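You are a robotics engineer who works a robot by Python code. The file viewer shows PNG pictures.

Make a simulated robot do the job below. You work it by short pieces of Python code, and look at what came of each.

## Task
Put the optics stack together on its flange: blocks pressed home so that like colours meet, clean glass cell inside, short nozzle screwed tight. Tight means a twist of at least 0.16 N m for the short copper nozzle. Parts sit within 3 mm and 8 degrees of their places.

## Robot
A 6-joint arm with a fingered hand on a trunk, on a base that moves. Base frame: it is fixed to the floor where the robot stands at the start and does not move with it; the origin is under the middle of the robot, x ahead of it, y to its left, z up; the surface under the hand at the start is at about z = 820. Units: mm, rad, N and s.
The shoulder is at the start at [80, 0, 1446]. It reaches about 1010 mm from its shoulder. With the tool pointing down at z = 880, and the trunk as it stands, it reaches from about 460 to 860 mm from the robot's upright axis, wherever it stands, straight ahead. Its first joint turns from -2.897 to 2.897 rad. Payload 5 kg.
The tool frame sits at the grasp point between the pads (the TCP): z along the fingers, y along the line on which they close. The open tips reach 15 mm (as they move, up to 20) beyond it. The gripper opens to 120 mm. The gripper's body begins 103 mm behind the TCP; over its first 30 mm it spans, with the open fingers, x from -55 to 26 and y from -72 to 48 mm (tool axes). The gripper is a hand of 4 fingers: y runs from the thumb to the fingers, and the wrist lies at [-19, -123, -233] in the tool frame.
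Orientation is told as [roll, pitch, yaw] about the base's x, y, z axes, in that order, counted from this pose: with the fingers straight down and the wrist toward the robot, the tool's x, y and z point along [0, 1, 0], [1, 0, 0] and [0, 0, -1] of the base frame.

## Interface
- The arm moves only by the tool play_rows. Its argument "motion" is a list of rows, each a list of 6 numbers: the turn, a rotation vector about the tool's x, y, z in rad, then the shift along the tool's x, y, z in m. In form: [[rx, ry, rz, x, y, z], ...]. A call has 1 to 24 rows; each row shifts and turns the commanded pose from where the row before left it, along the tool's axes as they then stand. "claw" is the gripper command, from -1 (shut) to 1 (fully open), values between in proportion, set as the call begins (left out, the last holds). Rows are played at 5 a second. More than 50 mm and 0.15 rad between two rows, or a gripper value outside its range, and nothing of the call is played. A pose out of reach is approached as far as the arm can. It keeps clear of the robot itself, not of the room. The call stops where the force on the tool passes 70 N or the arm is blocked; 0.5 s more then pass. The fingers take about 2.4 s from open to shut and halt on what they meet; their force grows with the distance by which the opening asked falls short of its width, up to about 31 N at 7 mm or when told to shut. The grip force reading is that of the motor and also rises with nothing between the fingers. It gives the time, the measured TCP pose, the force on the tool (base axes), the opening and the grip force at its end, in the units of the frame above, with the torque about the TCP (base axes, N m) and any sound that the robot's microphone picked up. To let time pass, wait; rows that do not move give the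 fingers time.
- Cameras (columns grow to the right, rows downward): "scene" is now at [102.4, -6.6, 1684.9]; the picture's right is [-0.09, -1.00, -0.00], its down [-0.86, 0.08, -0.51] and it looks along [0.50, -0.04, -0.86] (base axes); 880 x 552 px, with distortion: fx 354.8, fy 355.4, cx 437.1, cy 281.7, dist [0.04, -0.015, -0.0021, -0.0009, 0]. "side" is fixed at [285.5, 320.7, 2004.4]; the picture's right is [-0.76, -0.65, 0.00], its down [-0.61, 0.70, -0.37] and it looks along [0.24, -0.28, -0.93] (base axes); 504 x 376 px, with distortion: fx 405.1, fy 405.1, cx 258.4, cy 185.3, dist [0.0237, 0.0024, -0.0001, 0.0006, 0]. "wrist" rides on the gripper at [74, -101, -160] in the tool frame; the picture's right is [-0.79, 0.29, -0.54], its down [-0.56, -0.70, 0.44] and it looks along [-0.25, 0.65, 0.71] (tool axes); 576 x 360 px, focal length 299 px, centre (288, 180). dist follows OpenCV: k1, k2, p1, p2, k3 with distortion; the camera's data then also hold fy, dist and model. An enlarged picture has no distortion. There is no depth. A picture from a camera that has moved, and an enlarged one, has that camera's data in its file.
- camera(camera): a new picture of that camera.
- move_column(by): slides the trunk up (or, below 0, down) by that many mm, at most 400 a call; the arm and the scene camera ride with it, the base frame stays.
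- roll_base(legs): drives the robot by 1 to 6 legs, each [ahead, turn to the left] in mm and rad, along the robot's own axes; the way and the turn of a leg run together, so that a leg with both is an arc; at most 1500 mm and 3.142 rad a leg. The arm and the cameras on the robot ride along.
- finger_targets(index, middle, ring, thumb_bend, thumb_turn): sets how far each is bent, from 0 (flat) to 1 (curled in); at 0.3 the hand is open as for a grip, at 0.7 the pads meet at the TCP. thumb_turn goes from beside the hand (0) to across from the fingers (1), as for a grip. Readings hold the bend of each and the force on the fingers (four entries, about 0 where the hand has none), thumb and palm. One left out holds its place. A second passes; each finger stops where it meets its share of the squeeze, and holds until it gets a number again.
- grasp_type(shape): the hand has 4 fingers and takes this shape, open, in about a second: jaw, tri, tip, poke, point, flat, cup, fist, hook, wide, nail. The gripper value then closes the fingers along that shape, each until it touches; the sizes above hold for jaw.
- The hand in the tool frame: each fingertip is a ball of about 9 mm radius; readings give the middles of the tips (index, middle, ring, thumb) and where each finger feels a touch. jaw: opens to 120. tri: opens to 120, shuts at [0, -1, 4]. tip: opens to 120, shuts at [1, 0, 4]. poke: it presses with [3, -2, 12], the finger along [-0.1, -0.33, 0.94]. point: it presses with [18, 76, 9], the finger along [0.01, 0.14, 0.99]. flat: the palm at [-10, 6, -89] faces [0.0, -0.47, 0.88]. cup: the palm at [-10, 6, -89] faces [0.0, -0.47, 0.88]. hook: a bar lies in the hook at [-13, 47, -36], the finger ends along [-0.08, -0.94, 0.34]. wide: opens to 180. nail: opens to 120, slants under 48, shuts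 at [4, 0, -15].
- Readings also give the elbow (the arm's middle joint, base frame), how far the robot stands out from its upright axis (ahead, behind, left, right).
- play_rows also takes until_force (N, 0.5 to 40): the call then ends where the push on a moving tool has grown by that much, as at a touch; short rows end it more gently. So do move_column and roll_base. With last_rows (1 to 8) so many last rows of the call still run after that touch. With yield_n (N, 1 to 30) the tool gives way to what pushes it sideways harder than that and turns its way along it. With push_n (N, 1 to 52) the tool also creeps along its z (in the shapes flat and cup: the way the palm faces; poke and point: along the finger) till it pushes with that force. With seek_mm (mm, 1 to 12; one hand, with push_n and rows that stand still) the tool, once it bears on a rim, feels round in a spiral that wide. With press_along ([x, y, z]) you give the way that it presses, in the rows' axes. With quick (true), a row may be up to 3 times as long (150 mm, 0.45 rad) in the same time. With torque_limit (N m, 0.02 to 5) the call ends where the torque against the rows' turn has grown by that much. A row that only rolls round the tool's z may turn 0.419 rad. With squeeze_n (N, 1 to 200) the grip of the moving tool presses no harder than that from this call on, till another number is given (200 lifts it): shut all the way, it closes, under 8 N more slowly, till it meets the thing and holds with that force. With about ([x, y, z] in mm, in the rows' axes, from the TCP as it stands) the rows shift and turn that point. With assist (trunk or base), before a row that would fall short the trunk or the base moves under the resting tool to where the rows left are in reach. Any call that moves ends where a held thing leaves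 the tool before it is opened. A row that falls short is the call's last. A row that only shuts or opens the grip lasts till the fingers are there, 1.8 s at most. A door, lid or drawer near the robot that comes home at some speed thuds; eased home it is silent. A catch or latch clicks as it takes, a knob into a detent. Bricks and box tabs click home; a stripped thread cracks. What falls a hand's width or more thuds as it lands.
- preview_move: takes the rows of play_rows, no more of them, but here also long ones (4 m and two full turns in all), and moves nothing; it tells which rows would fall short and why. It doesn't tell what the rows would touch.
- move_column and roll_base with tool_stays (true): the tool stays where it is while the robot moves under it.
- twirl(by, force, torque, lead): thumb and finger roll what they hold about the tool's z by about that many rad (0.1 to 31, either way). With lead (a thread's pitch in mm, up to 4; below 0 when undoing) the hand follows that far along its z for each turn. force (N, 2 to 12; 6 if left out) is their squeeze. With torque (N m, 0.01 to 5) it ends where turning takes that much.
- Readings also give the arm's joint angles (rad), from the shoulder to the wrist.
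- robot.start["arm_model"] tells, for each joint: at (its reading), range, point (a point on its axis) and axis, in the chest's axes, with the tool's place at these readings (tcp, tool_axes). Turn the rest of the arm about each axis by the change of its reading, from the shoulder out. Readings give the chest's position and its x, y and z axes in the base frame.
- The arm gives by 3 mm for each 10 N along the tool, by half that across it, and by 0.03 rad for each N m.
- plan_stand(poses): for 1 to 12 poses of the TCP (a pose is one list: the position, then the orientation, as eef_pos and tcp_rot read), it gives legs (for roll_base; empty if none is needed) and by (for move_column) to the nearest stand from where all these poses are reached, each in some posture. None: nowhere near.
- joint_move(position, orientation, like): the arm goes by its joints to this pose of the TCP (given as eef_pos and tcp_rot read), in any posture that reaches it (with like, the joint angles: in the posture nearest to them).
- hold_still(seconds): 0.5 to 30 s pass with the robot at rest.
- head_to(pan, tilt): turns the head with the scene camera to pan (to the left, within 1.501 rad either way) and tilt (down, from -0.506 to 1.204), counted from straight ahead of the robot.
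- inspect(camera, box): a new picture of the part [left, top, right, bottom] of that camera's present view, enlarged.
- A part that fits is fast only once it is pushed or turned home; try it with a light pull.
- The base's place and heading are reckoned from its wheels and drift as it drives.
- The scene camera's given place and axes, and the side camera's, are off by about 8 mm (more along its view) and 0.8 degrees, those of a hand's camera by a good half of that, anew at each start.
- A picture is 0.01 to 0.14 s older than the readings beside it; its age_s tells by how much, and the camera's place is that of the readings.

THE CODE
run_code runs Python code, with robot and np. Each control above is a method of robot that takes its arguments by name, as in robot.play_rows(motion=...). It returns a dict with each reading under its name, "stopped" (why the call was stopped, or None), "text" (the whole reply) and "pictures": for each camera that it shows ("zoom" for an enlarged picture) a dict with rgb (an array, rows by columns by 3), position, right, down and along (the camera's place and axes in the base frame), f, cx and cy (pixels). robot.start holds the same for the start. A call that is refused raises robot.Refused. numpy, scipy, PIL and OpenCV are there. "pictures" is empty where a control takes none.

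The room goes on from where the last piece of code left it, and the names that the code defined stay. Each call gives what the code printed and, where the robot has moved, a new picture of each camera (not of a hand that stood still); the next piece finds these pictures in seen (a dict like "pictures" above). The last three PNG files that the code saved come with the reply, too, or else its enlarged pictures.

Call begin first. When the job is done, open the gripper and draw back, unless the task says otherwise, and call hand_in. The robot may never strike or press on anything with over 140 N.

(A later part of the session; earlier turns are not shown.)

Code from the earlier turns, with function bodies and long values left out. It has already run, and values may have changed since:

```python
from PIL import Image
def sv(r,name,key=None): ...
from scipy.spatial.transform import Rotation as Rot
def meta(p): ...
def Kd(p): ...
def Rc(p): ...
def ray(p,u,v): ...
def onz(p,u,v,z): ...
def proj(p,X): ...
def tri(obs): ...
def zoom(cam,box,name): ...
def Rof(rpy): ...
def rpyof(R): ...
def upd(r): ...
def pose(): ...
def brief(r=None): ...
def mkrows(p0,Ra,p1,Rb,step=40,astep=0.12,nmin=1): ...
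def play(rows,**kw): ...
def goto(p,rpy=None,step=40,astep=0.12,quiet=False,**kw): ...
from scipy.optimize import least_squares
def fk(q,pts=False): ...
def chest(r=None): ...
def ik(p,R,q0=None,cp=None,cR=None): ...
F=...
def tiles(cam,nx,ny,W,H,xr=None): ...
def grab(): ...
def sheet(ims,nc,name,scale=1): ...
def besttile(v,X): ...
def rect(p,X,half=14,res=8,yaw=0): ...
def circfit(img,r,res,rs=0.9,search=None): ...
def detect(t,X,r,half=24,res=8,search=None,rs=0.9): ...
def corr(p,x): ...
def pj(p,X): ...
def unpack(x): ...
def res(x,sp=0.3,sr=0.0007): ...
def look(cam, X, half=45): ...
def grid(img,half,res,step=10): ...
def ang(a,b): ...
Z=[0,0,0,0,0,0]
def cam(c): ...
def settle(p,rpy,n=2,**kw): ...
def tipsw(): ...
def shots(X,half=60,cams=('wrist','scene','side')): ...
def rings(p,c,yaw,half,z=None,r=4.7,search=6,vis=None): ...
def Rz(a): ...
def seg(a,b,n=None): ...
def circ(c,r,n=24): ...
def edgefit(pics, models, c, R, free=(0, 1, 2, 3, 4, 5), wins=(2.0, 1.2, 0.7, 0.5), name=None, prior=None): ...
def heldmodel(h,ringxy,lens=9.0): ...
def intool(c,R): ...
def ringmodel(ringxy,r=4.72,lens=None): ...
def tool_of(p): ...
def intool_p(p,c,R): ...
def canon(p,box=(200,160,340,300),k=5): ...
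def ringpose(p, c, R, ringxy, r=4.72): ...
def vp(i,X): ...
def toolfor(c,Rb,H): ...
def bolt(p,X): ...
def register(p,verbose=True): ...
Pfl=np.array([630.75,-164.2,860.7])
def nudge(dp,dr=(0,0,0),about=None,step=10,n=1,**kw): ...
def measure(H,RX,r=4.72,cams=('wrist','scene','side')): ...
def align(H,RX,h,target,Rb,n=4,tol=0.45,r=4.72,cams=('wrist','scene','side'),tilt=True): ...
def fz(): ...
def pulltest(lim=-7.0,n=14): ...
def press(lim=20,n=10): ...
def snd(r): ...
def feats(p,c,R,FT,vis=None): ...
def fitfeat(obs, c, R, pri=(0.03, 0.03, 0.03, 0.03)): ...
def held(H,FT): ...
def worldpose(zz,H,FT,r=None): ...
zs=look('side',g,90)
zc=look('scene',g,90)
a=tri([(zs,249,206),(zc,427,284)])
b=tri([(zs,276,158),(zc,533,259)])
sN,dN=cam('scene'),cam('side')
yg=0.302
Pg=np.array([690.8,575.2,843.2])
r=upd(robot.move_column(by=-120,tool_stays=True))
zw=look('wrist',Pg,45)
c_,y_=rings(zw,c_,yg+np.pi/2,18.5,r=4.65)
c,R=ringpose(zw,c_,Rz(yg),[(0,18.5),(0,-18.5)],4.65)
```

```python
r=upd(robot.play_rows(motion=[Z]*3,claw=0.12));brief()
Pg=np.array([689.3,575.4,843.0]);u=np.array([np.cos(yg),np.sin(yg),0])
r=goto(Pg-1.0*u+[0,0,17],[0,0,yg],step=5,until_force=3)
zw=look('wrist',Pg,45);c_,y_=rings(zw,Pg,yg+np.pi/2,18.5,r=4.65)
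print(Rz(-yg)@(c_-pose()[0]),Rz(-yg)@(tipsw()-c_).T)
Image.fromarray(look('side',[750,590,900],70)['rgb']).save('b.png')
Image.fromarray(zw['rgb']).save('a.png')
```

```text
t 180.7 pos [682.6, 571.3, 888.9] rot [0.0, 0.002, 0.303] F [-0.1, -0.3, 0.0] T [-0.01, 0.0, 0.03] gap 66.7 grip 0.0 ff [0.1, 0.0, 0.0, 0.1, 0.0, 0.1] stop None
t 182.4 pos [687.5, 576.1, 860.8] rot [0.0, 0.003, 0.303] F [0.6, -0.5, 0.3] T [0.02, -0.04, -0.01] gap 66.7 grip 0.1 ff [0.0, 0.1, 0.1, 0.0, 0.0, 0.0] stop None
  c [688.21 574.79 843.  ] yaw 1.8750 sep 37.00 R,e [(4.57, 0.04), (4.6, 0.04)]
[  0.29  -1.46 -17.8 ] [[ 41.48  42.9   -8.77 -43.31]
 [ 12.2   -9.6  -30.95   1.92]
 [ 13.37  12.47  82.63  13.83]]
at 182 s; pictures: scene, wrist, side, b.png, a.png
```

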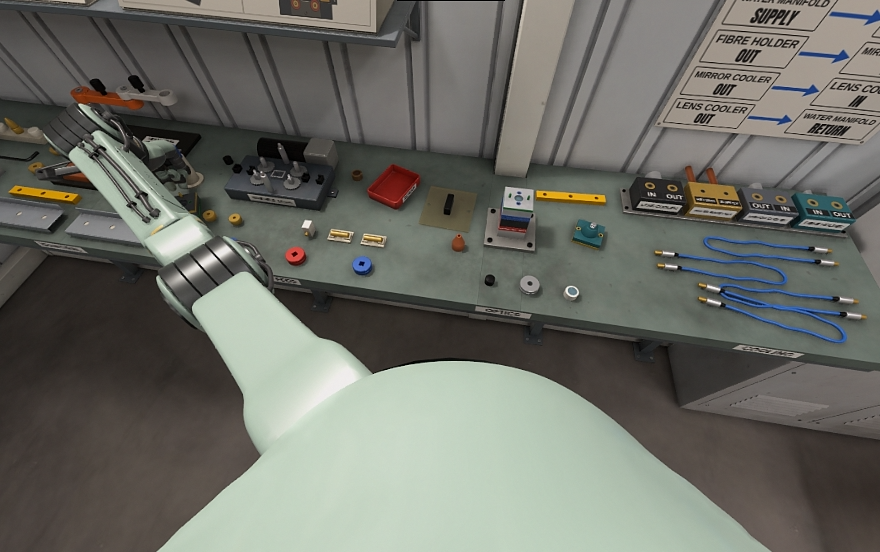

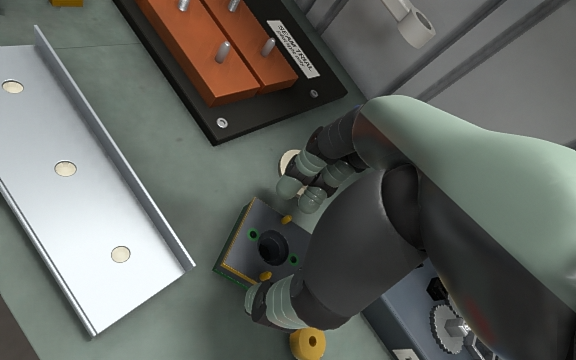

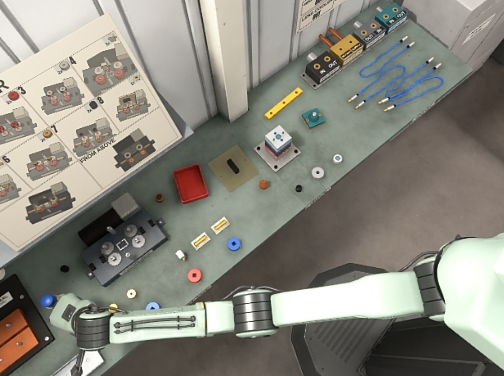

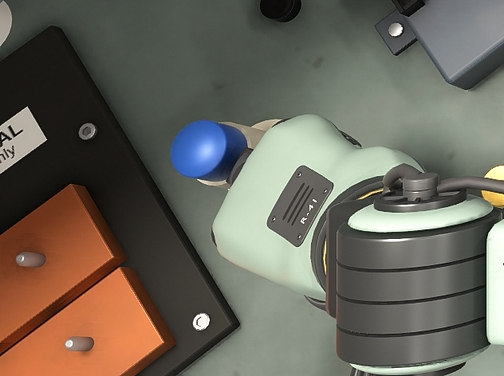

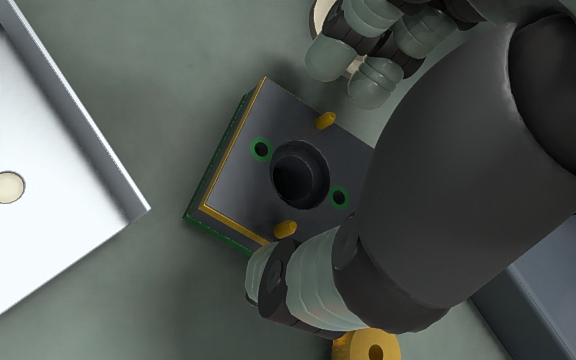

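```python
r=nudge([0.5,-1.2,-22.3],step=4,until_force=3);brief()
zw=look('wrist',Pg,45);FG=[(0,18.5,0,4.62),(0,-18.5,0,4.62),(0,0,-0.3,13.4)]
vis=[];print(feats(zw,c_,Rz(yg),FG,vis))
if not r['stopped']:
    r=upd(robot.play_rows(motion=[Z]*6,claw=-1));brief();print(r['fingertips'],r.get('touch'))
    ref=look('wrist',Pg+[0,0,-10],45);Image.fromarray(ref['rgb']).save('a.png')
    print(detect(ref,c_+[0,0,-.3],13.4,half=22,search=4)[:3])
    ob=feats(ref,c_,Rz(yg),FG,vis);print(ob);sheet(vis,3,'c.png')
    c,R,e=fitfeat([(ref,Q,u_) for Q,u_ in ob],c_,Rz(yg),(0.03,0.03,0.3,0.1));print(c,Rot.from_matrix(R).as_euler('xyz'),e)
    H0=intool_p(ref,c,R);print(H0[0])
    nudge([-2,-0.5,20],step=5);nudge([-25,-15,45],step=12);brief()
    H,z=held(H0,FG)
    A=canon(ref);B=canon(z);sheet([A,B],2,'b.png')
```

```text
t 184.1 pos [691.2, 573.1, 837.4] rot [0.0, 0.003, 0.303] F [-0.7, -0.3, -0.4] T [0.01, 0.03, 0.01] gap 66.7 grip 0.1 ff [0.0, 0.1, 0.0, 0.1, 0.1, 0.0] stop None
[(array([ 0. , 18.5,  0. ]), array([263.17, 143.28]))]
t 186.0 pos [690.9, 573.0, 837.3] rot [0.002, 0.002, 0.303] F [0.4, 0.1, 0.6] T [-0.01, 0.0, -0.02] gap 47.9 grip 31.3 ff [14.9, 14.9, 0.1, 0.1, 29.8, 0.0] stop None
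[[10.8, 34.6, 4.6], [-11.2, 35.0, 4.3], [-33.0, -6.7, -76.7], [-0.1, -36.4, 3.1]] [[10.5, 29.8, 5.6], [-10.8, 28.7, 3.9], None, [0.7, -28.7, 2.9]]
(array([689.18, 576.07, 842.7 ]), np.float64(13.323138875605178), np.float64(0.18176605157422876))
[(array([ 0. , 18.5,  0. ]), array([273.52, 134.71]))]
[689.31 576.11 843.01] [0.  0.  0.3] [0. 0.]
[ 1.88 -0.16 -4.52]
t 188.8 pos [662.0, 559.1, 901.9] rot [0.002, 0.002, 0.303] F [0.7, -0.8, -1.8] T [0.02, -0.02, -0.01] gap 47.6 grip 31.0 ff [14.9, 14.9, 0.0, 0.0, 29.6, 0.1] stop None
  in tool [ 2.16 -0.41 -4.52] change [ 0.28 -0.25  0.  ] [-0.0, -0.0, -0.0018] 1
at 189 s; pictures: scene, wrist, side, a.png, c.png, b.png
```

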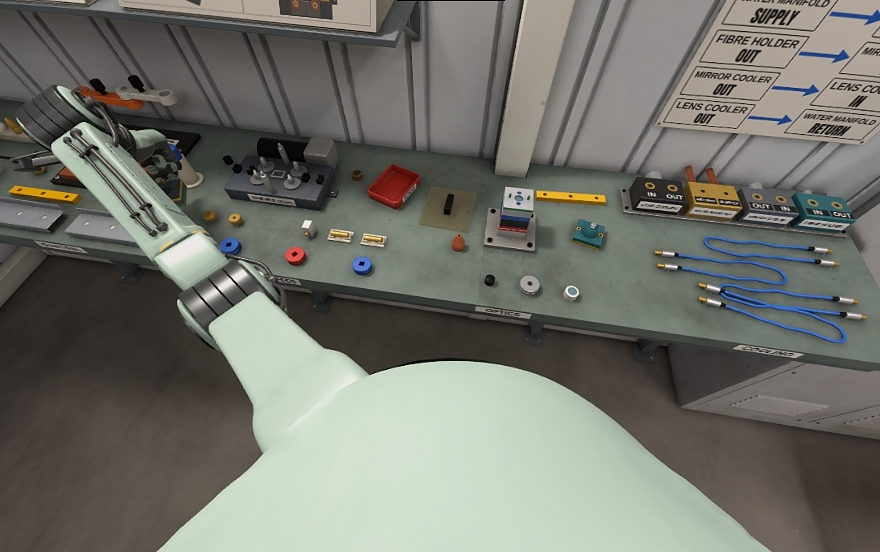

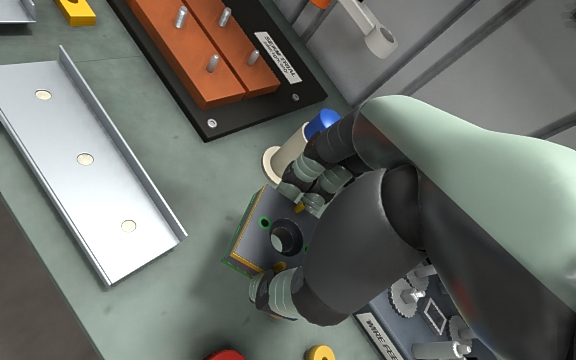

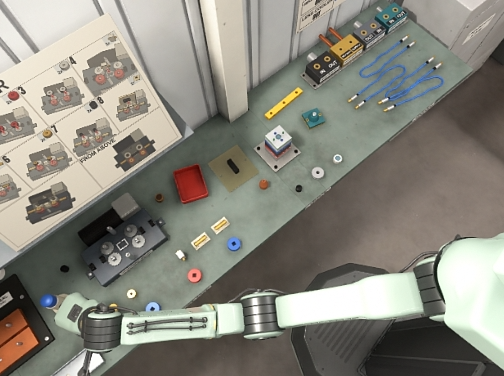

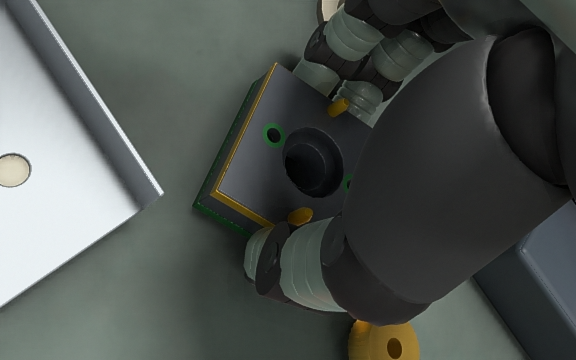

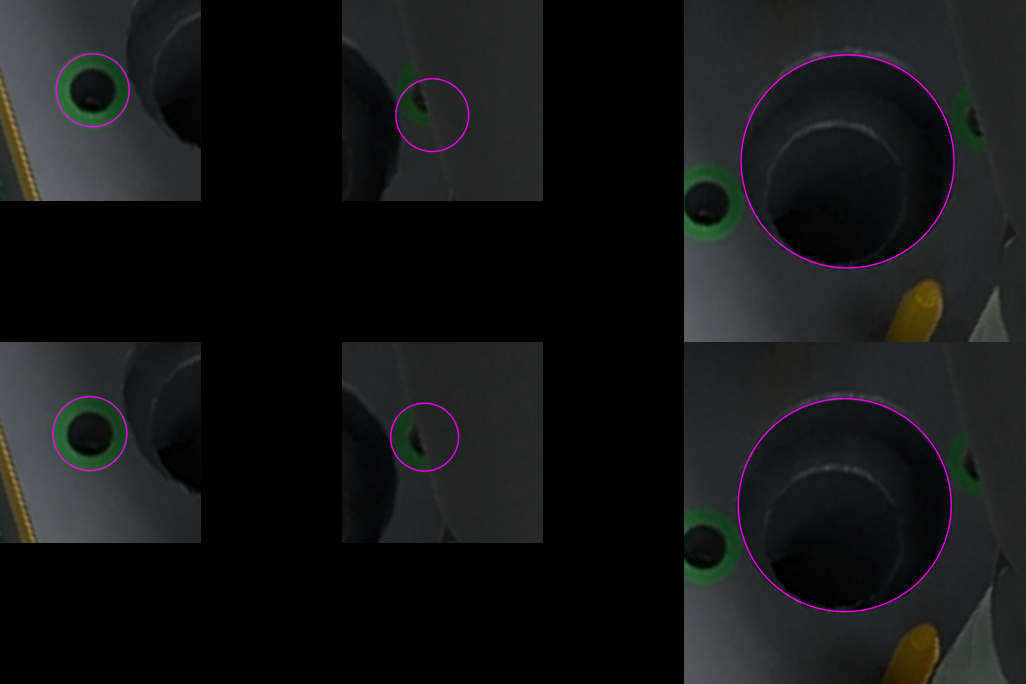

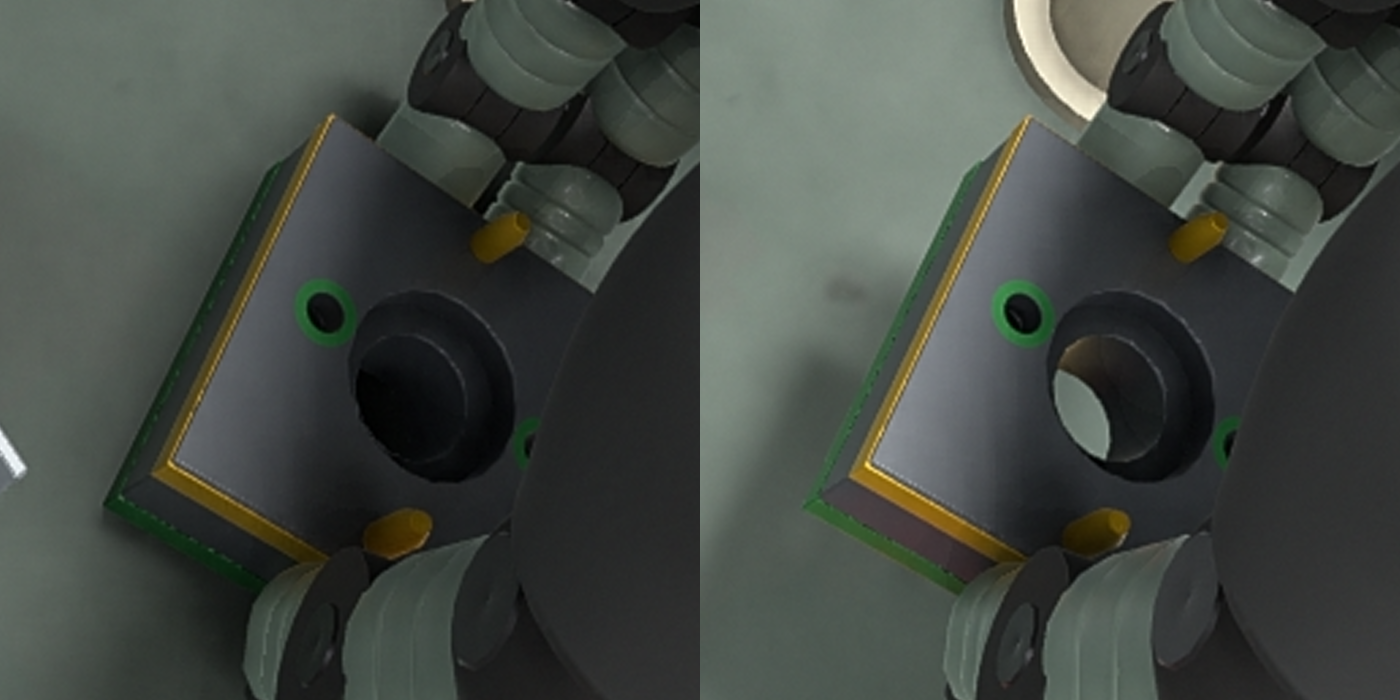

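```python
goto([640,520,930],[0,0,yg],step=20)
r=upd(robot.move_column(by=120,tool_stays=True));brief()
goto([600,470,945],[0,0,yg],step=20)
r=upd(robot.move_column(by=120,tool_stays=True));brief();print(r['chest position'])
goto([570,300,985],[0,0,yg],step=25);goto([560,0,1000],[0,0,0.0],step=25)
H,z=held(H,FG)
T2=np.array([630.7,-164.3,922.9]);Rb=Rz(-0.170);HG=22.4
pt_,o=toolfor(T2+[0,0,HG+22],Rb,H);print(pt_,o)
goto([pt_[0],pt_[1],995],o,step=25)
goto(pt_,o,step=10)
H,z=held(H,FG)
c,R,zz=measure(H,FG)
for k,n in zip(zz,'abc'): Image.fromarray(zz[k]['rgb']).save(n+'.png')
```

```text
t 189.8 pos [639.4, 519.0, 930.9] rot [-0.003, -0.004, 0.304] F [0.5, 1.1, -1.9] T [-0.01, 0.0, -0.02] gap 47.6 grip 30.5 ff [14.7, 14.7, 0.0, 0.1, 29.5, 0.1] stop None
t 192.2 pos [639.6, 520.9, 929.6] rot [-0.007, -0.001, 0.303] F [-0.2, -0.4, -1.9] T [-0.02, -0.01, 0.0] gap 47.6 grip 31.2 ff [14.9, 14.8, 0.0, 0.1, 29.3, 0.0] stop None
t 193.4 pos [600.3, 469.0, 947.6] rot [0.002, -0.002, 0.295] F [0.3, -0.4, -1.6] T [0.0, 0.03, -0.02] gap 47.6 grip 30.9 ff [14.8, 14.6, 0.0, 0.0, 29.3, 0.0] stop None
t 195.7 pos [599.9, 469.1, 947.1] rot [-0.001, 0.001, 0.296] F [-0.3, 0.7, -1.5] T [0.01, 0.01, -0.01] gap 47.1 grip 31.2 ff [15.6, 14.6, 0.1, 0.1, 29.5, 0.0] stop None
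[1.2, 0.4, 1443.3]
t 197.8 pos [569.9, 298.4, 981.3] rot [0.004, -0.004, 0.303] F [-0.7, -0.5, -1.3] T [-0.02, -0.01, -0.01] gap 47.0 grip 30.9 ff [15.5, 14.7, 0.0, 0.1, 29.4, 0.0] stop None
t 200.6 pos [559.4, 1.6, 1002.0] rot [0.007, 0.0, 0.002] F [-0.4, -0.1, -1.8] T [-0.01, 0.0, -0.02] gap 46.4 grip 31.1 ff [15.3, 15.1, 0.1, 0.0, 29.6, 0.0] stop None
  in tool [ 1.33 -0.36 -4.3 ] change [-0.83  0.06  0.22] [0.0, -0.0, -0.0042] 2
[ 630.81 -165.67  963.  ] [ 0.    0.   -0.18]
t 202.8 pos [630.6, -164.8, 995.3] rot [-0.006, -0.001, -0.171] F [0.0, 0.0, -1.9] T [-0.03, 0.0, -0.03] gap 46.1 grip 31.3 ff [16.3, 14.1, 0.1, 0.1, 30.1, 0.1] stop None
t 204.1 pos [631.9, -167.2, 962.3] rot [-0.005, 0.003, -0.18] F [-0.6, 0.4, -2.1] T [0.02, -0.01, -0.02] gap 46.1 grip 31.1 ff [16.4, 14.1, 0.1, 0.1, 30.1, 0.0] stop None
  in tool [ 2.06 -0.47 -4.29] change [ 0.73 -0.11  0.  ] [-0.0, -0.0, -0.0008] 1
  by readings [ 631.82 -165.07  966.59]  by sight [ 632.33 -165.02  967.91] rpy [-0.0056, 0.0021, -0.1777] [('wrist', 1, True), ('scene', 1, True), ('side', 1, True)] max res 0.04
at 204 s; pictures: scene, wrist, side, a.png, b.png, c.png
```

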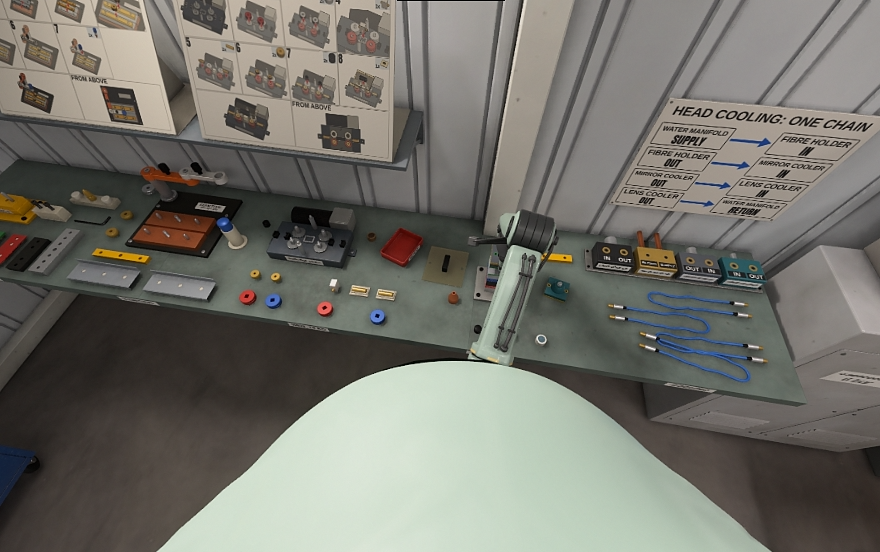

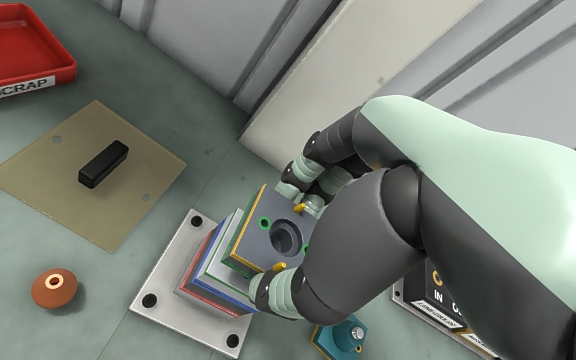

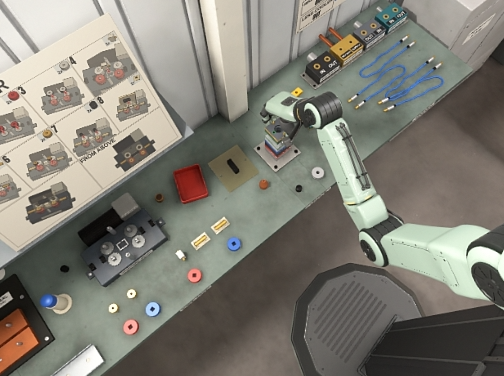

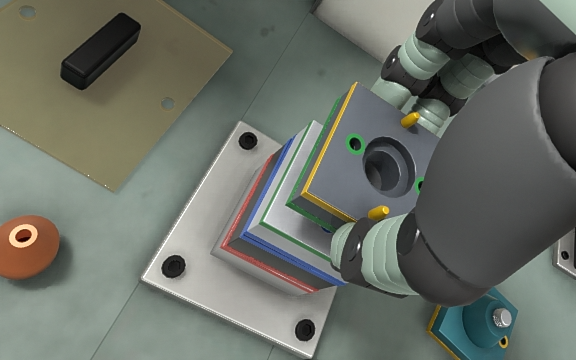

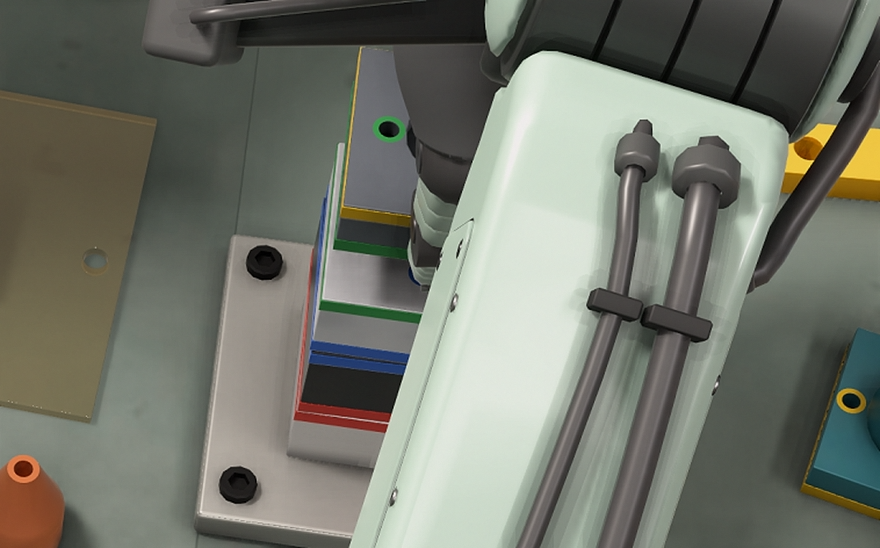

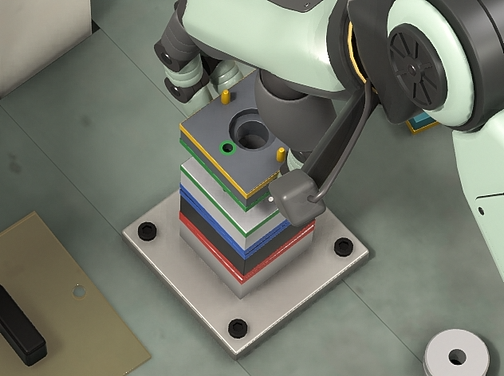

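```python
def bandyaw(p,c,R,dz=-1.5,side=1,span=24):
    yaw=Rot.from_matrix(R).as_euler('xyz')[2]
    X=c+R@[0,29.3*side,dz];img,P=rect(p,X,span,8,yaw);I=img.astype(float)
    yl=np.clip(np.minimum(I[...,0],I[...,1]*1.3)-I[...,2]*1.3-15,0,None)*(I[...,0]>I[...,1])
    n=img.shape[0];w=yl[:,n//2-32:n//2+32];w=np.minimum(w,np.percentile(w[w>0],40)) if (w>0).any() else w
    s_=w.sum(1);ok=s_>0.6*np.median(s_)+1e-6
    if ok.sum()<n/2: return None
    cx=(w*np.arange(64)).sum(1)[ok]/s_[ok];rows=np.arange(n)[ok]
    f=least_squares(lambda x:x[0]+x[1]*(rows-n/2)-cx,[32,0],loss='cauchy',f_scale=0.7)
    return yaw+np.arctan(f.x[1]),np.median(np.abs(f.fun))/8
def worldpose(zz,H,FT,r=None):
    p,Rt=pose();c=p+Rt@H[0];R=Rt@H[1];ob=[];nm=[];ys=[]
    for k,z in zz.items():
        q=register(z,False)
        o=feats(q,c,R,FT);ob+=[(q,Q,u) for Q,u in o];nm.append((k,len(o),q is not z))
        if BAND and k!='scene':
            y=bandyaw(q,c,R,BAND)
            if y is not None and y[1]<0.08: ys.append(y[0])
    if ys: R=Rz(np.mean(ys)-Rot.from_matrix(R).as_euler('xyz')[2])@R
    c2,R2,e=fitfeat(ob,c,R,(0.03,0.03,0.03,1 if ys else 0.03))
    print('  by readings',c,' by sight',c2,'rpy',np.round(Rot.from_matrix(R2).as_euler('xyz'),4).tolist(),nm,'band',np.round(ys,4).tolist(),'max res %.2f'%(np.abs(e).max() if len(e) else -1))
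    return c2,R2
BAND=-1.5
print([bandyaw(zz[k],c,R) for k in zz],[bandyaw(zz[k],c,Rz(0.02)@R) for k in zz])
FG=FG[:2]
c,R,zz=align(H,FG,HG,T2+[0,0,14],Rb,n=3,tol=0.6);brief()
```

```text
[(np.float64(-0.1769459817252555), np.float64(0.010352274592340338)), (np.float64(-0.17911169962957368), np.float64(0.008434148210446857)), (np.float64(-0.17635343648235777), np.float64(0.01614055946365145))] [(np.float64(-0.17701675164170402), np.float64(0.010521145240969698)), (np.float64(-0.17909741406189936), np.float64(0.009070867521460135)), (np.float64(-0.1762919695389709), np.float64(0.016070813083533864))]
  by readings [ 631.82 -165.07  966.59]  by sight [ 632.36 -165.02  967.9 ] rpy [-0.0056, 0.0021, -0.1769] [('wrist', 1, True), ('scene', 1, True), ('side', 1, True)] band [-0.1772, -0.1766] max res 0.04
off [ 1.59 -0.84  8.58] [-0.0051, 0.003, -0.0069]
  by readings [ 630.32 -163.51  959.11]  by sight [ 630.29 -163.78  958.95] rpy [0.0044, 0.003, -0.1763] [('wrist', 1, True), ('scene', 1, True), ('side', 1, True)] band [-0.1767, -0.1758] max res 0.07
off [-0.45  0.63 -0.37] [0.0049, 0.0022, -0.0063]
  by readings [ 629.81 -164.01  959.1 ]  by sight [ 630.11 -164.83  959.89] rpy [0.0024, 0.004, -0.1676] [('wrist', 1, True), ('scene', 1, True), ('side', 0, True)] band [-0.1682, -0.1669] max res 0.01
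off [-0.66 -0.46  0.57] [0.0031, 0.0036, 0.0024]
  by readings [ 631.31 -165.21  958.7 ]  by sight [ 631.84 -165.08  958.44] rpy [0.0024, 0.004, -0.1678] [('wrist', 1, True), ('scene', 1, True), ('side', 0, True)] band [-0.1684, -0.1672] max res 0.03
off [ 1.06 -0.71 -0.88] [0.0031, 0.0036, 0.0022]
t 207.6 pos [631.4, -167.3, 954.4] rot [0.003, 0.005, -0.17] F [0.4, 0.9, -1.5] T [0.0, 0.02, 0.0] gap 46.1 grip 30.8 ff [16.2, 14.1, 0.0, 0.0, 30.1, 0.0] stop None
at 208 s; pictures: scene, wrist, side, 551_zoom.png, 553_zoom.png, 555_zoom.png
```

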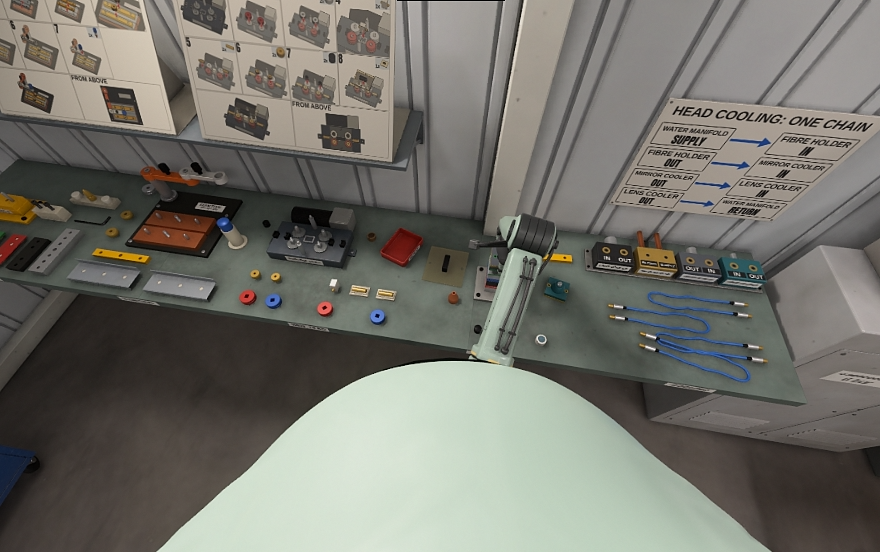

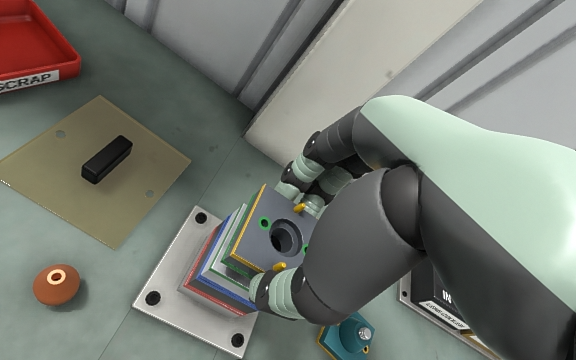

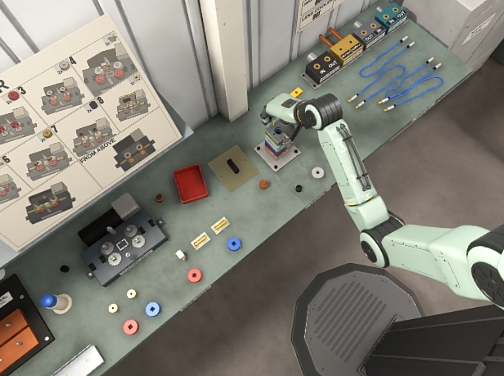

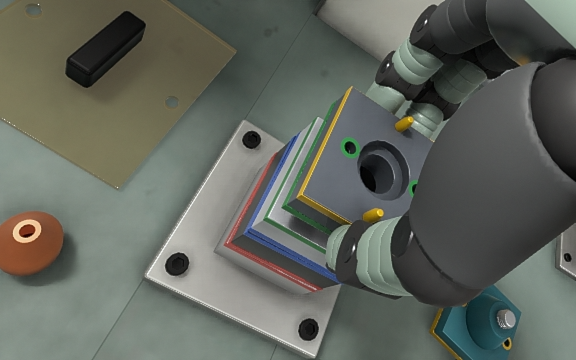

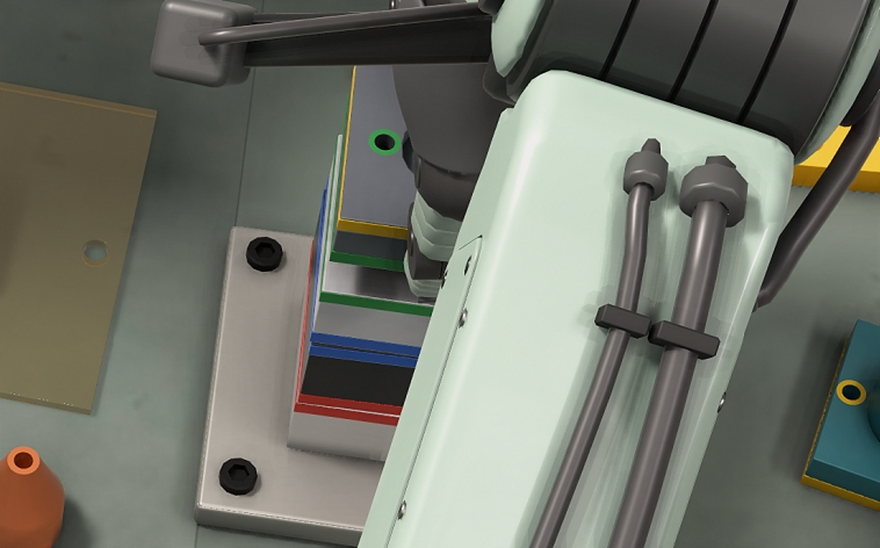

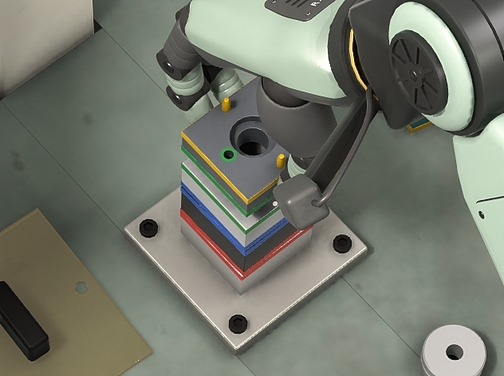

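```python
for i in range(3):
    b=c+R@[0,0,-HG];d=T2-b;print(d)
    if np.linalg.norm(d[:2])<0.7: break
    nudge([d[0]*0.8,d[1]*0.8,-0.5],n=2);c,R,zz=measure(H,FG)
d=T2-(c+R@[0,0,-HG])
r=nudge([d[0],d[1],d[2]-1],step=1.0,until_force=7);brief();snd(r)
c,R,zz=measure(H,FG);g=c+R@[0,0,-HG]-T2;print('gap',g)
if g[2]<2.5:
    press(20)
    c,R,zz=measure(H,FG);g=c+R@[0,0,-HG]-T2;print('gap',g)
Image.fromarray(zz['scene']['rgb']).save('a.png');Image.fromarray(zz['side']['rgb']).save('b.png')
```

```text
[ -1.06   0.71 -13.12]
  by readings [ 631.21 -163.51  957.9 ]  by sight [ 630.78 -164.13  957.87] rpy [0.0024, 0.004, -0.1681] [('wrist', 1, True), ('scene', 1, True), ('side', 1, True)] band [-0.1686, -0.1676] max res 0.10
[ -0.01  -0.25 -12.56]
t 211.4 pos [631.9, -166.3, 940.5] rot [0.003, 0.003, -0.17] F [-0.1, 0.5, -0.8] T [-0.02, -0.03, -0.05] gap 45.7 grip 31.2 ff [16.4, 14.2, 0.0, 0.1, 30.3, 0.0] stop None
  by readings [ 631.8 -164.2  944.8]  by sight [ 630.68 -164.73  945.57] rpy [0.0024, 0.002, -0.1721] [('wrist', 1, True), ('scene', 1, True), ('side', 1, True)] band [-0.172, -0.1722] max res 0.03
gap [-0.05 -0.37  0.25]
    HEARD snap
press [-2.01  0.9  20.75]
t 220.1 pos [631.9, -165.3, 939.1] rot [0.003, -0.004, -0.171] F [-3.0, 1.3, 20.7] T [0.04, 0.16, 0.02] gap 46.6 grip 31.0 ff [16.8, 15.1, 0.0, 0.1, 34.0, 0.0] stop None
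  by readings [ 631.77 -163.2   943.4 ]  by sight [ 630.62 -164.34  945.72] rpy [0.0024, -0.005, -0.164] [('wrist', 1, True), ('scene', 1, True), ('side', 0, True)] band [-0.1635, -0.1646] max res 0.07
gap [ 0.04 -0.    0.4 ]
at 220 s; pictures: scene, wrist, side, a.png, b.png
```

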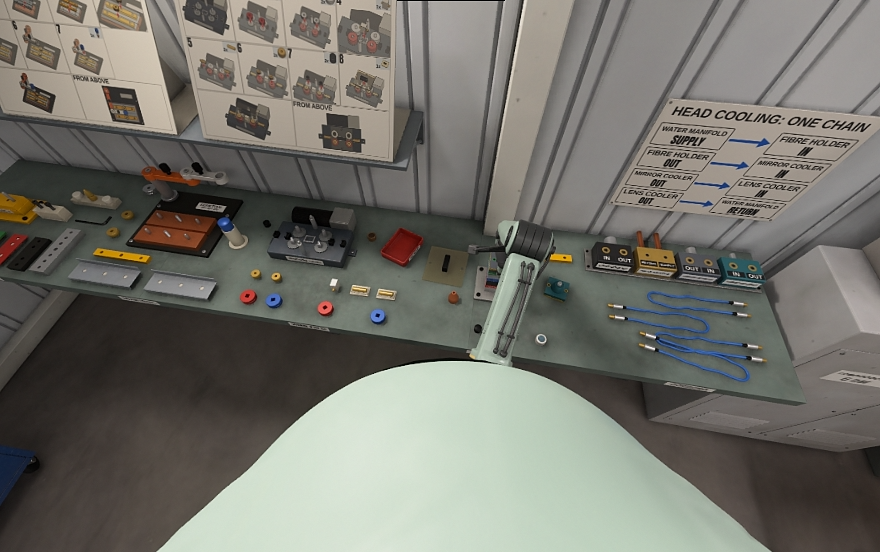

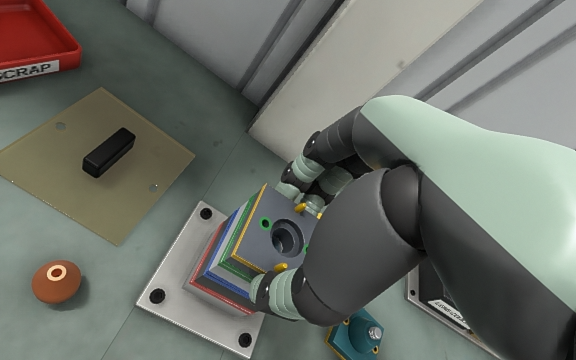

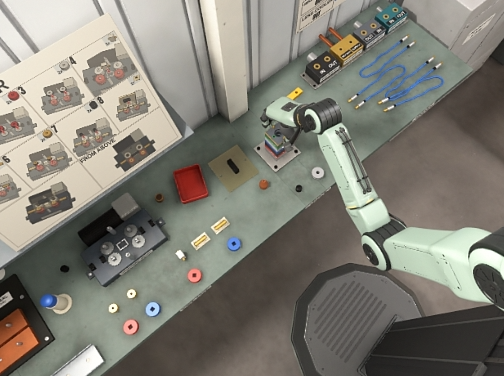

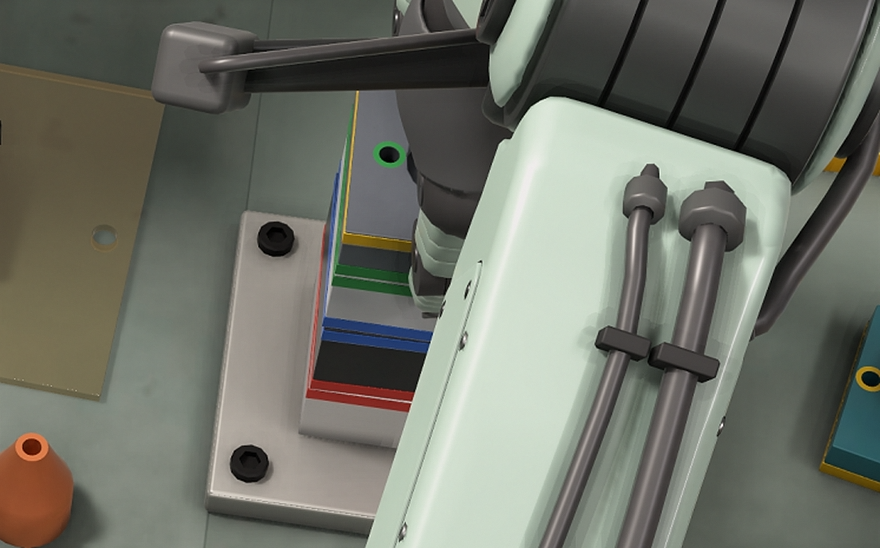

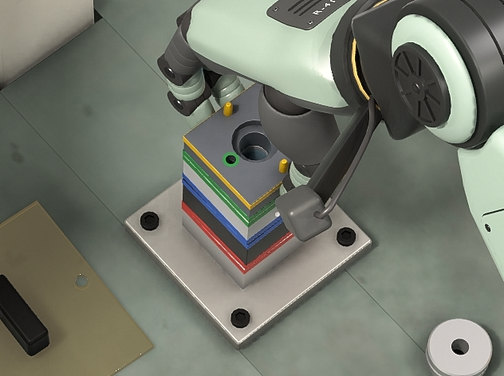

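```python
pulltest(-5.0)
c,R,zz=measure(H,FG);print('gap',c+R@[0,0,-HG]-T2)
press(3)
r=upd(robot.play_rows(motion=[Z]*5,claw=0.35));brief();snd(r)
r=nudge([0,0,25],step=8);r=nudge([0,0,35],step=12);brief()
goto([640,-215,995],[0,0,-0.17],step=20)
zp=look('wrist',[630.7,-164.3,940],32);zpf=register(look('wrist',[630.7,-164.3,890],80))
goto([500,-330,1000],[0,0,0.0]);goto([470,-320,900],[0,0,0.0])
zcell=look('wrist',F['cell']+[0,0,-6],25)
zs=register(look('side',Pfl+[0,0,30],75));zc=register(look('scene',Pfl+[0,0,30],75))
ob=[(p,Q,u_) for p in (zs,zc,zpf) for Q,u_ in feats(p,np.array([630.7,-164.3,945.5]),Rz(-0.165),FG)]
c,R,e=fitfeat(ob,np.array([630.7,-164.3,945.5]),Rz(-0.165));print(c,Rot.from_matrix(R).as_euler('xyz'),e)
zb=look('scene',onz(cam('scene'),371,237,830),25)
sheet([zp['rgb'],zcell['rgb']],2,'a.png');Image.fromarray(zb['rgb']).save('b.png');Image.fromarray(zc['rgb']).save('c.png')
```

```text
pull [-1.38  0.48 -7.19]
t 229.6 pos [631.6, -165.5, 941.7] rot [0.004, 0.002, -0.171] F [-1.6, -0.3, -7.7] T [-0.04, -0.09, -0.01] gap 45.7 grip 30.6 ff [15.6, 13.9, 0.0, 0.1, 30.8, 0.0] stop None
  by readings [ 631.5  -163.41  946.  ]  by sight [ 630.55 -164.22  945.7 ] rpy [0.0034, 0.001, -0.164] [('wrist', 1, True), ('scene', 1, True), ('side', 0, True)] band [-0.1638, -0.1642] max res 0.05
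gap [-0.15  0.16  0.39]
press [ 0.3  -0.19  4.7 ]
t 234.1 pos [631.6, -165.3, 940.0] rot [0.004, 0.0, -0.171] F [0.5, -0.2, 4.8] T [0.02, -0.02, 0.01] gap 45.9 grip 30.7 ff [16.3, 15.0, 0.0, 0.0, 31.0, 0.0] stop None
t 237.3 pos [631.7, -165.3, 940.3] rot [0.004, 0.004, -0.171] F [0.4, 0.1, 0.5] T [0.0, -0.02, 0.0] gap 80.8 grip 0.0 ff [0.0, 0.0, 0.1, 0.1, 0.0, 0.0] stop None
t 239.5 pos [630.2, -164.5, 998.3] rot [0.004, 0.002, -0.171] F [0.2, 0.5, 0.6] T [0.0, -0.01, 0.0] gap 80.8 grip 0.1 ff [0.1, 0.0, 0.0, 0.0, 0.0, 0.0] stop None
t 240.6 pos [639.8, -217.2, 996.1] rot [-0.001, 0.002, -0.169] F [-0.1, 0.2, 0.0] T [0.02, 0.01, 0.0] gap 80.8 grip 0.2 ff [0.0, 0.0, 0.0, 0.0, 0.1, 0.1] stop None
  reg 3 [0.0007, 0.0005, -0.0018] [ 0.24 -0.01  0.48] res [-0.03, 0.05, 0.05, -0.02, -0.01, -0.02]
t 242.0 pos [501.5, -328.7, 997.9] rot [0.001, -0.003, -0.001] F [-0.3, -0.6, -1.0] T [0.05, 0.0, -0.02] gap 80.9 grip 0.0 ff [0.0, 0.1, 0.0, 0.1, 0.1, 0.0] stop None
t 243.0 pos [469.1, -317.8, 902.4] rot [-0.004, 0.001, 0.0] F [-0.2, 0.5, 0.5] T [-0.03, 0.04, -0.01] gap 80.9 grip 0.1 ff [0.0, 0.0, 0.1, 0.0, 0.0, 0.0] stop None
  reg 3 [0.0, 0.0, 0.0003] [0.04 0.01 0.02] res [-0.01, -0.03, -0.03, 0.02, 0.04, 0.01]
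  reg 3 [0.0002, -0.0001, 0.0003] [-0.04 -0.02 -0.25] res [-0.02, -0.01, 0.07, 0.04, -0.06, -0.03]
[ 630.52 -164.31  945.72] [ 0.    0.   -0.17] [-0.    0.01 -0.01 -0.01  0.01 -0.    0.01  0.01]
at 243 s; pictures: scene, wrist, side, a.png, b.png, c.png
```

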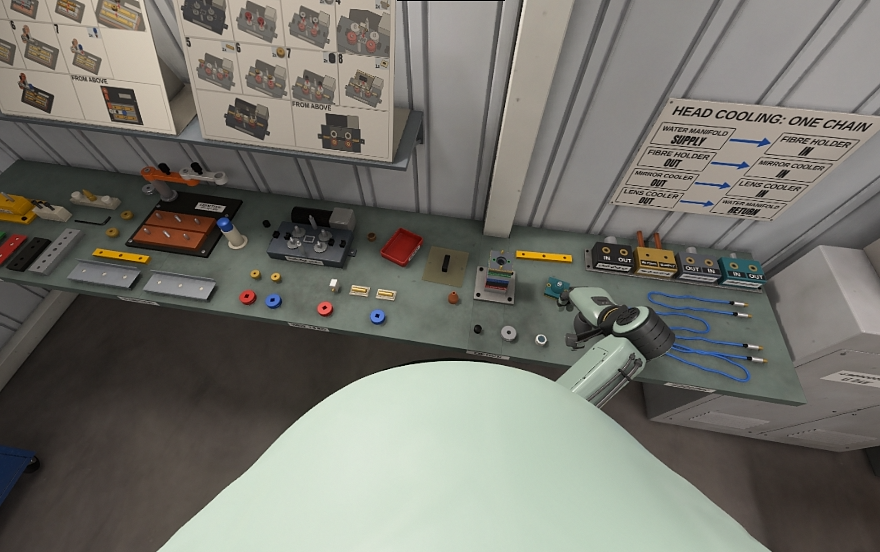

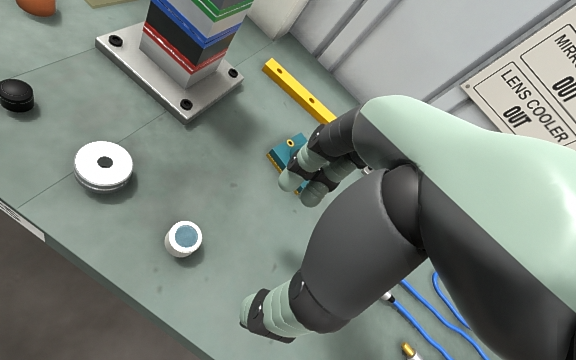

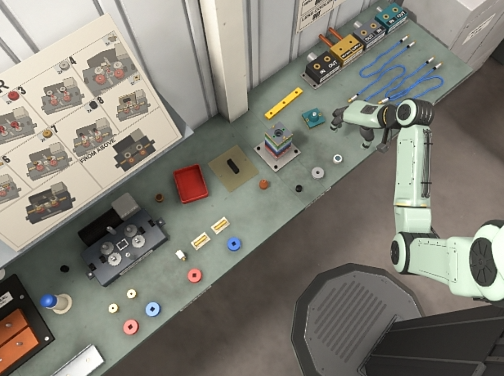

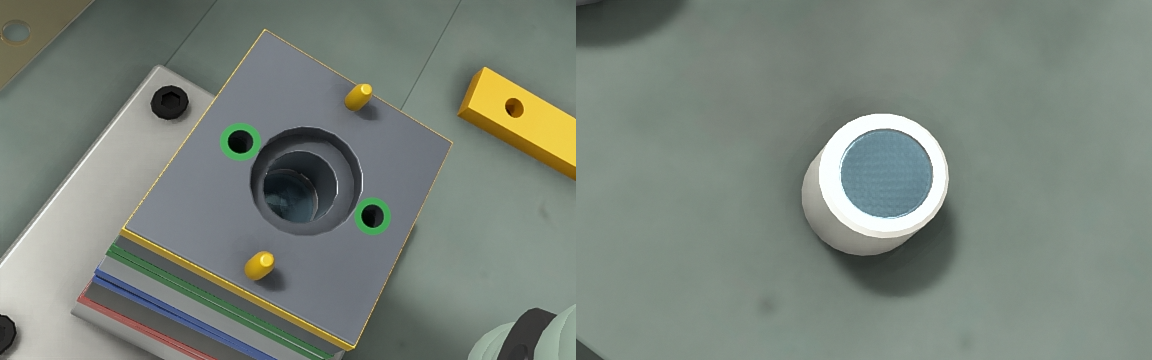

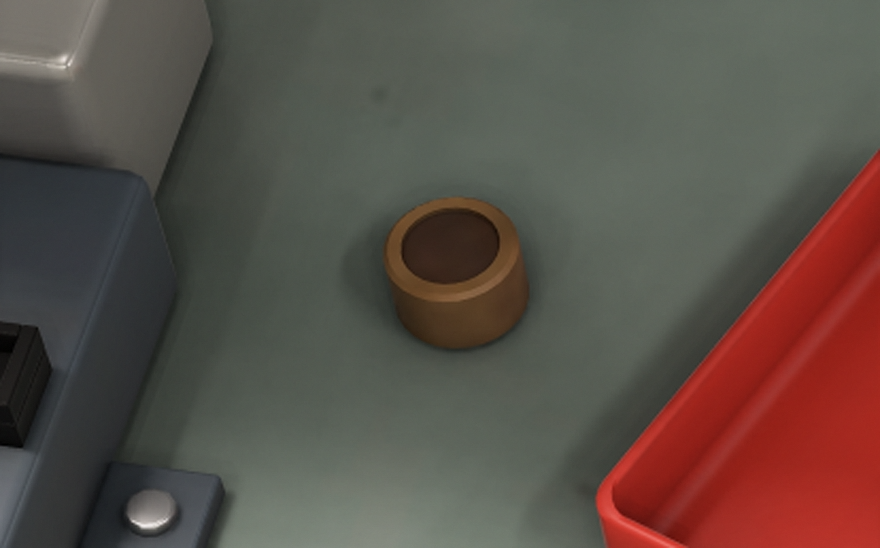

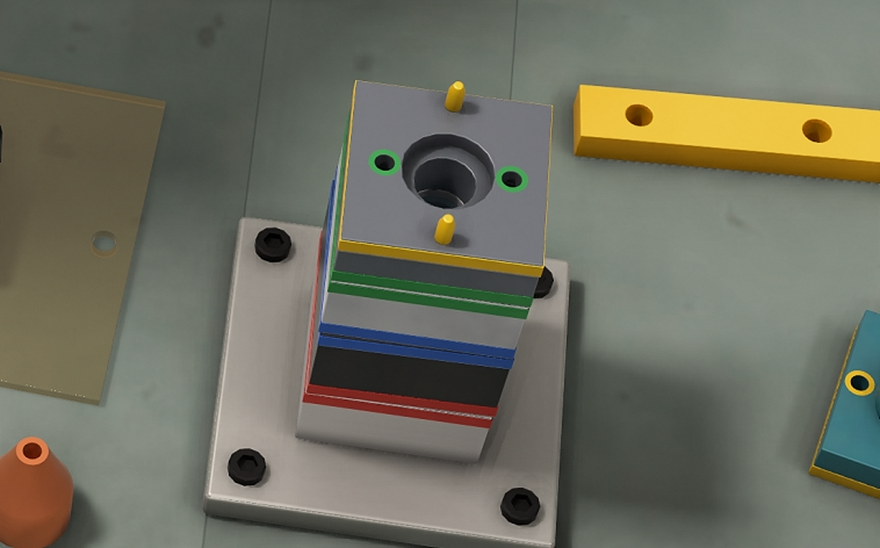

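```python
T3=np.array([630.55,-164.3,945.4])
for p in (zpf,zc,zs):
    print('rim',detect(p,T3,13.4,half=20,search=3)[:3])
    for dz in (6,7,8,9):
        X,Rr,e,_=detect(p,T3-[0,0,dz],9.0,half=16,search=2.5);print('   ',dz,X[:2]-T3[:2],round(Rr,2),round(e,2))
Pc=F['cell'].copy()
for rr in (9.1,12.2,13): print(rr,detect(zcell,Pc,rr,half=20,search=3,rs=0.6)[:3])
sheet([grid(rect(zcell,Pc,20,10)[0],20,10,5),grid(rect(zcell,Pc-[0,0,16],20,10)[0],20,10,5),grid(rect(zpf,T3-[0,0,7],20,10)[0],20,10,5)],3,'a.png')
for P,y in [((464,-266,838),0.3),((615,-335,836),1.149),((615,-335,836),-0.42),((630,-164,1000),1.4),((630,-164,1040),1.4),((587,-45,840),0.3)]:
    for dz in (0,60,100): 
        q,e=ik(P,Rof([0,0,y]),cp=[0,0,1446+dz]);print(P,y,dz,q,round(e,3))
```

```text
rim (array([ 630.42, -164.23,  945.4 ]), np.float64(13.525394297180778), np.float64(0.10468841100015698))
    6 [-0.06  0.03] 8.99 0.12
    7 [ 0.3  -0.14] 9.03 0.12
    8 [ 0.66 -0.31] 9.07 0.12
    9 [ 1.02 -0.49] 9.12 0.12
rim (array([ 630.58, -164.3 ,  945.4 ]), np.float64(13.472125652260322), np.float64(0.1587083905498688))
    6 [0.   0.02] 9.02 0.12
    7 [ 0.71 -0.21] 9.03 0.12
    8 [ 1.43 -0.45] 9.05 0.12
    9 [ 2.14 -0.68] 9.06 0.12
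rim (array([ 630.49, -164.11,  945.4 ]), np.float64(13.518464864163885), np.float64(0.11800216043860623))
    6 [0.   0.14] 8.98 0.12
    7 [ 0.32 -0.32] 8.99 0.12
    8 [ 0.64 -0.77] 8.99 0.12
    9 [ 0.96 -1.22] 9.0 0.12
9.1 (array([ 464.2 , -266.74,  836.63]), np.float64(9.38688066371946), np.float64(0.11671299560212041))
12.2 (array([ 464.13, -266.32,  836.63]), np.float64(12.609129965987044), np.float64(0.2596092723361239))
13 (array([ 463.67, -266.6 ,  836.63]), np.float64(12.986818025816877), np.float64(0.06185663393754823))
(464, -266, 838) 0.3 0 [ 0.87  0.1   0.    1.66  0.59 -1.49 -1.13] 0.0
(464, -266, 838) 0.3 60 [ 0.87  0.1   0.    1.48  0.6  -1.34 -1.23] 0.0
(464, -266, 838) 0.3 100 [ 0.87  0.12  0.    1.34  0.62 -1.24 -1.31] 0.0
(615, -335, 836) 1.149 0 [ 0.73  0.96  0.    0.21  0.62 -1.37 -2.06] 0.077
(615, -335, 836) 1.149 60 [ 0.73  0.89  0.    0.21  0.63 -1.23 -2.12] 0.176
(615, -335, 836) 1.149 100 [ 0.72  0.84  0.    0.21  0.64 -1.14 -2.15] 0.252
(615, -335, 836) -0.42 0 [ 0.63  0.34  0.    1.33  0.15 -1.04 -0.24] 0.0
(615, -335, 836) -0.42 60 [ 0.63  0.36  0.    1.12  0.17 -0.85 -0.28] 0.0
(615, -335, 836) -0.42 100 [ 0.63  0.39  0.    0.94  0.19 -0.71 -0.32] 0.0
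(630, -164, 1000) 1.4 0 [ 0.49  0.68  0.    1.23  0.7  -2.01 -1.6 ] 0.034
(630, -164, 1000) 1.4 60 [ 0.48  0.65  0.    1.11  0.65 -1.91 -1.71] 0.0
(630, -164, 1000) 1.4 100 [ 0.48  0.65  0.    0.99  0.63 -1.82 -1.78] 0.0
(630, -164, 1040) 1.4 0 [ 0.49  0.68  0.    1.31  0.75 -2.01 -1.53] 0.131
(630, -164, 1040) 1.4 60 [ 0.48  0.67  0.    1.2   0.68 -1.99 -1.64] 0.0
(630, -164, 1040) 1.4 100 [ 0.48  0.65  0.    1.11  0.65 -1.91 -1.71] 0.0
(587, -45, 840) 0.3 0 [ 0.25  0.07  0.    1.7   0.34 -1.22 -0.57] 0.0
(587, -45, 840) 0.3 60 [ 0.25  0.07  0.    1.53  0.37 -1.06 -0.64] 0.0
(587, -45, 840) 0.3 100 [ 0.25  0.09  0.    1.39  0.4  -0.94 -0.7 ] 0.0
at 243 s; pictures: a.png
```

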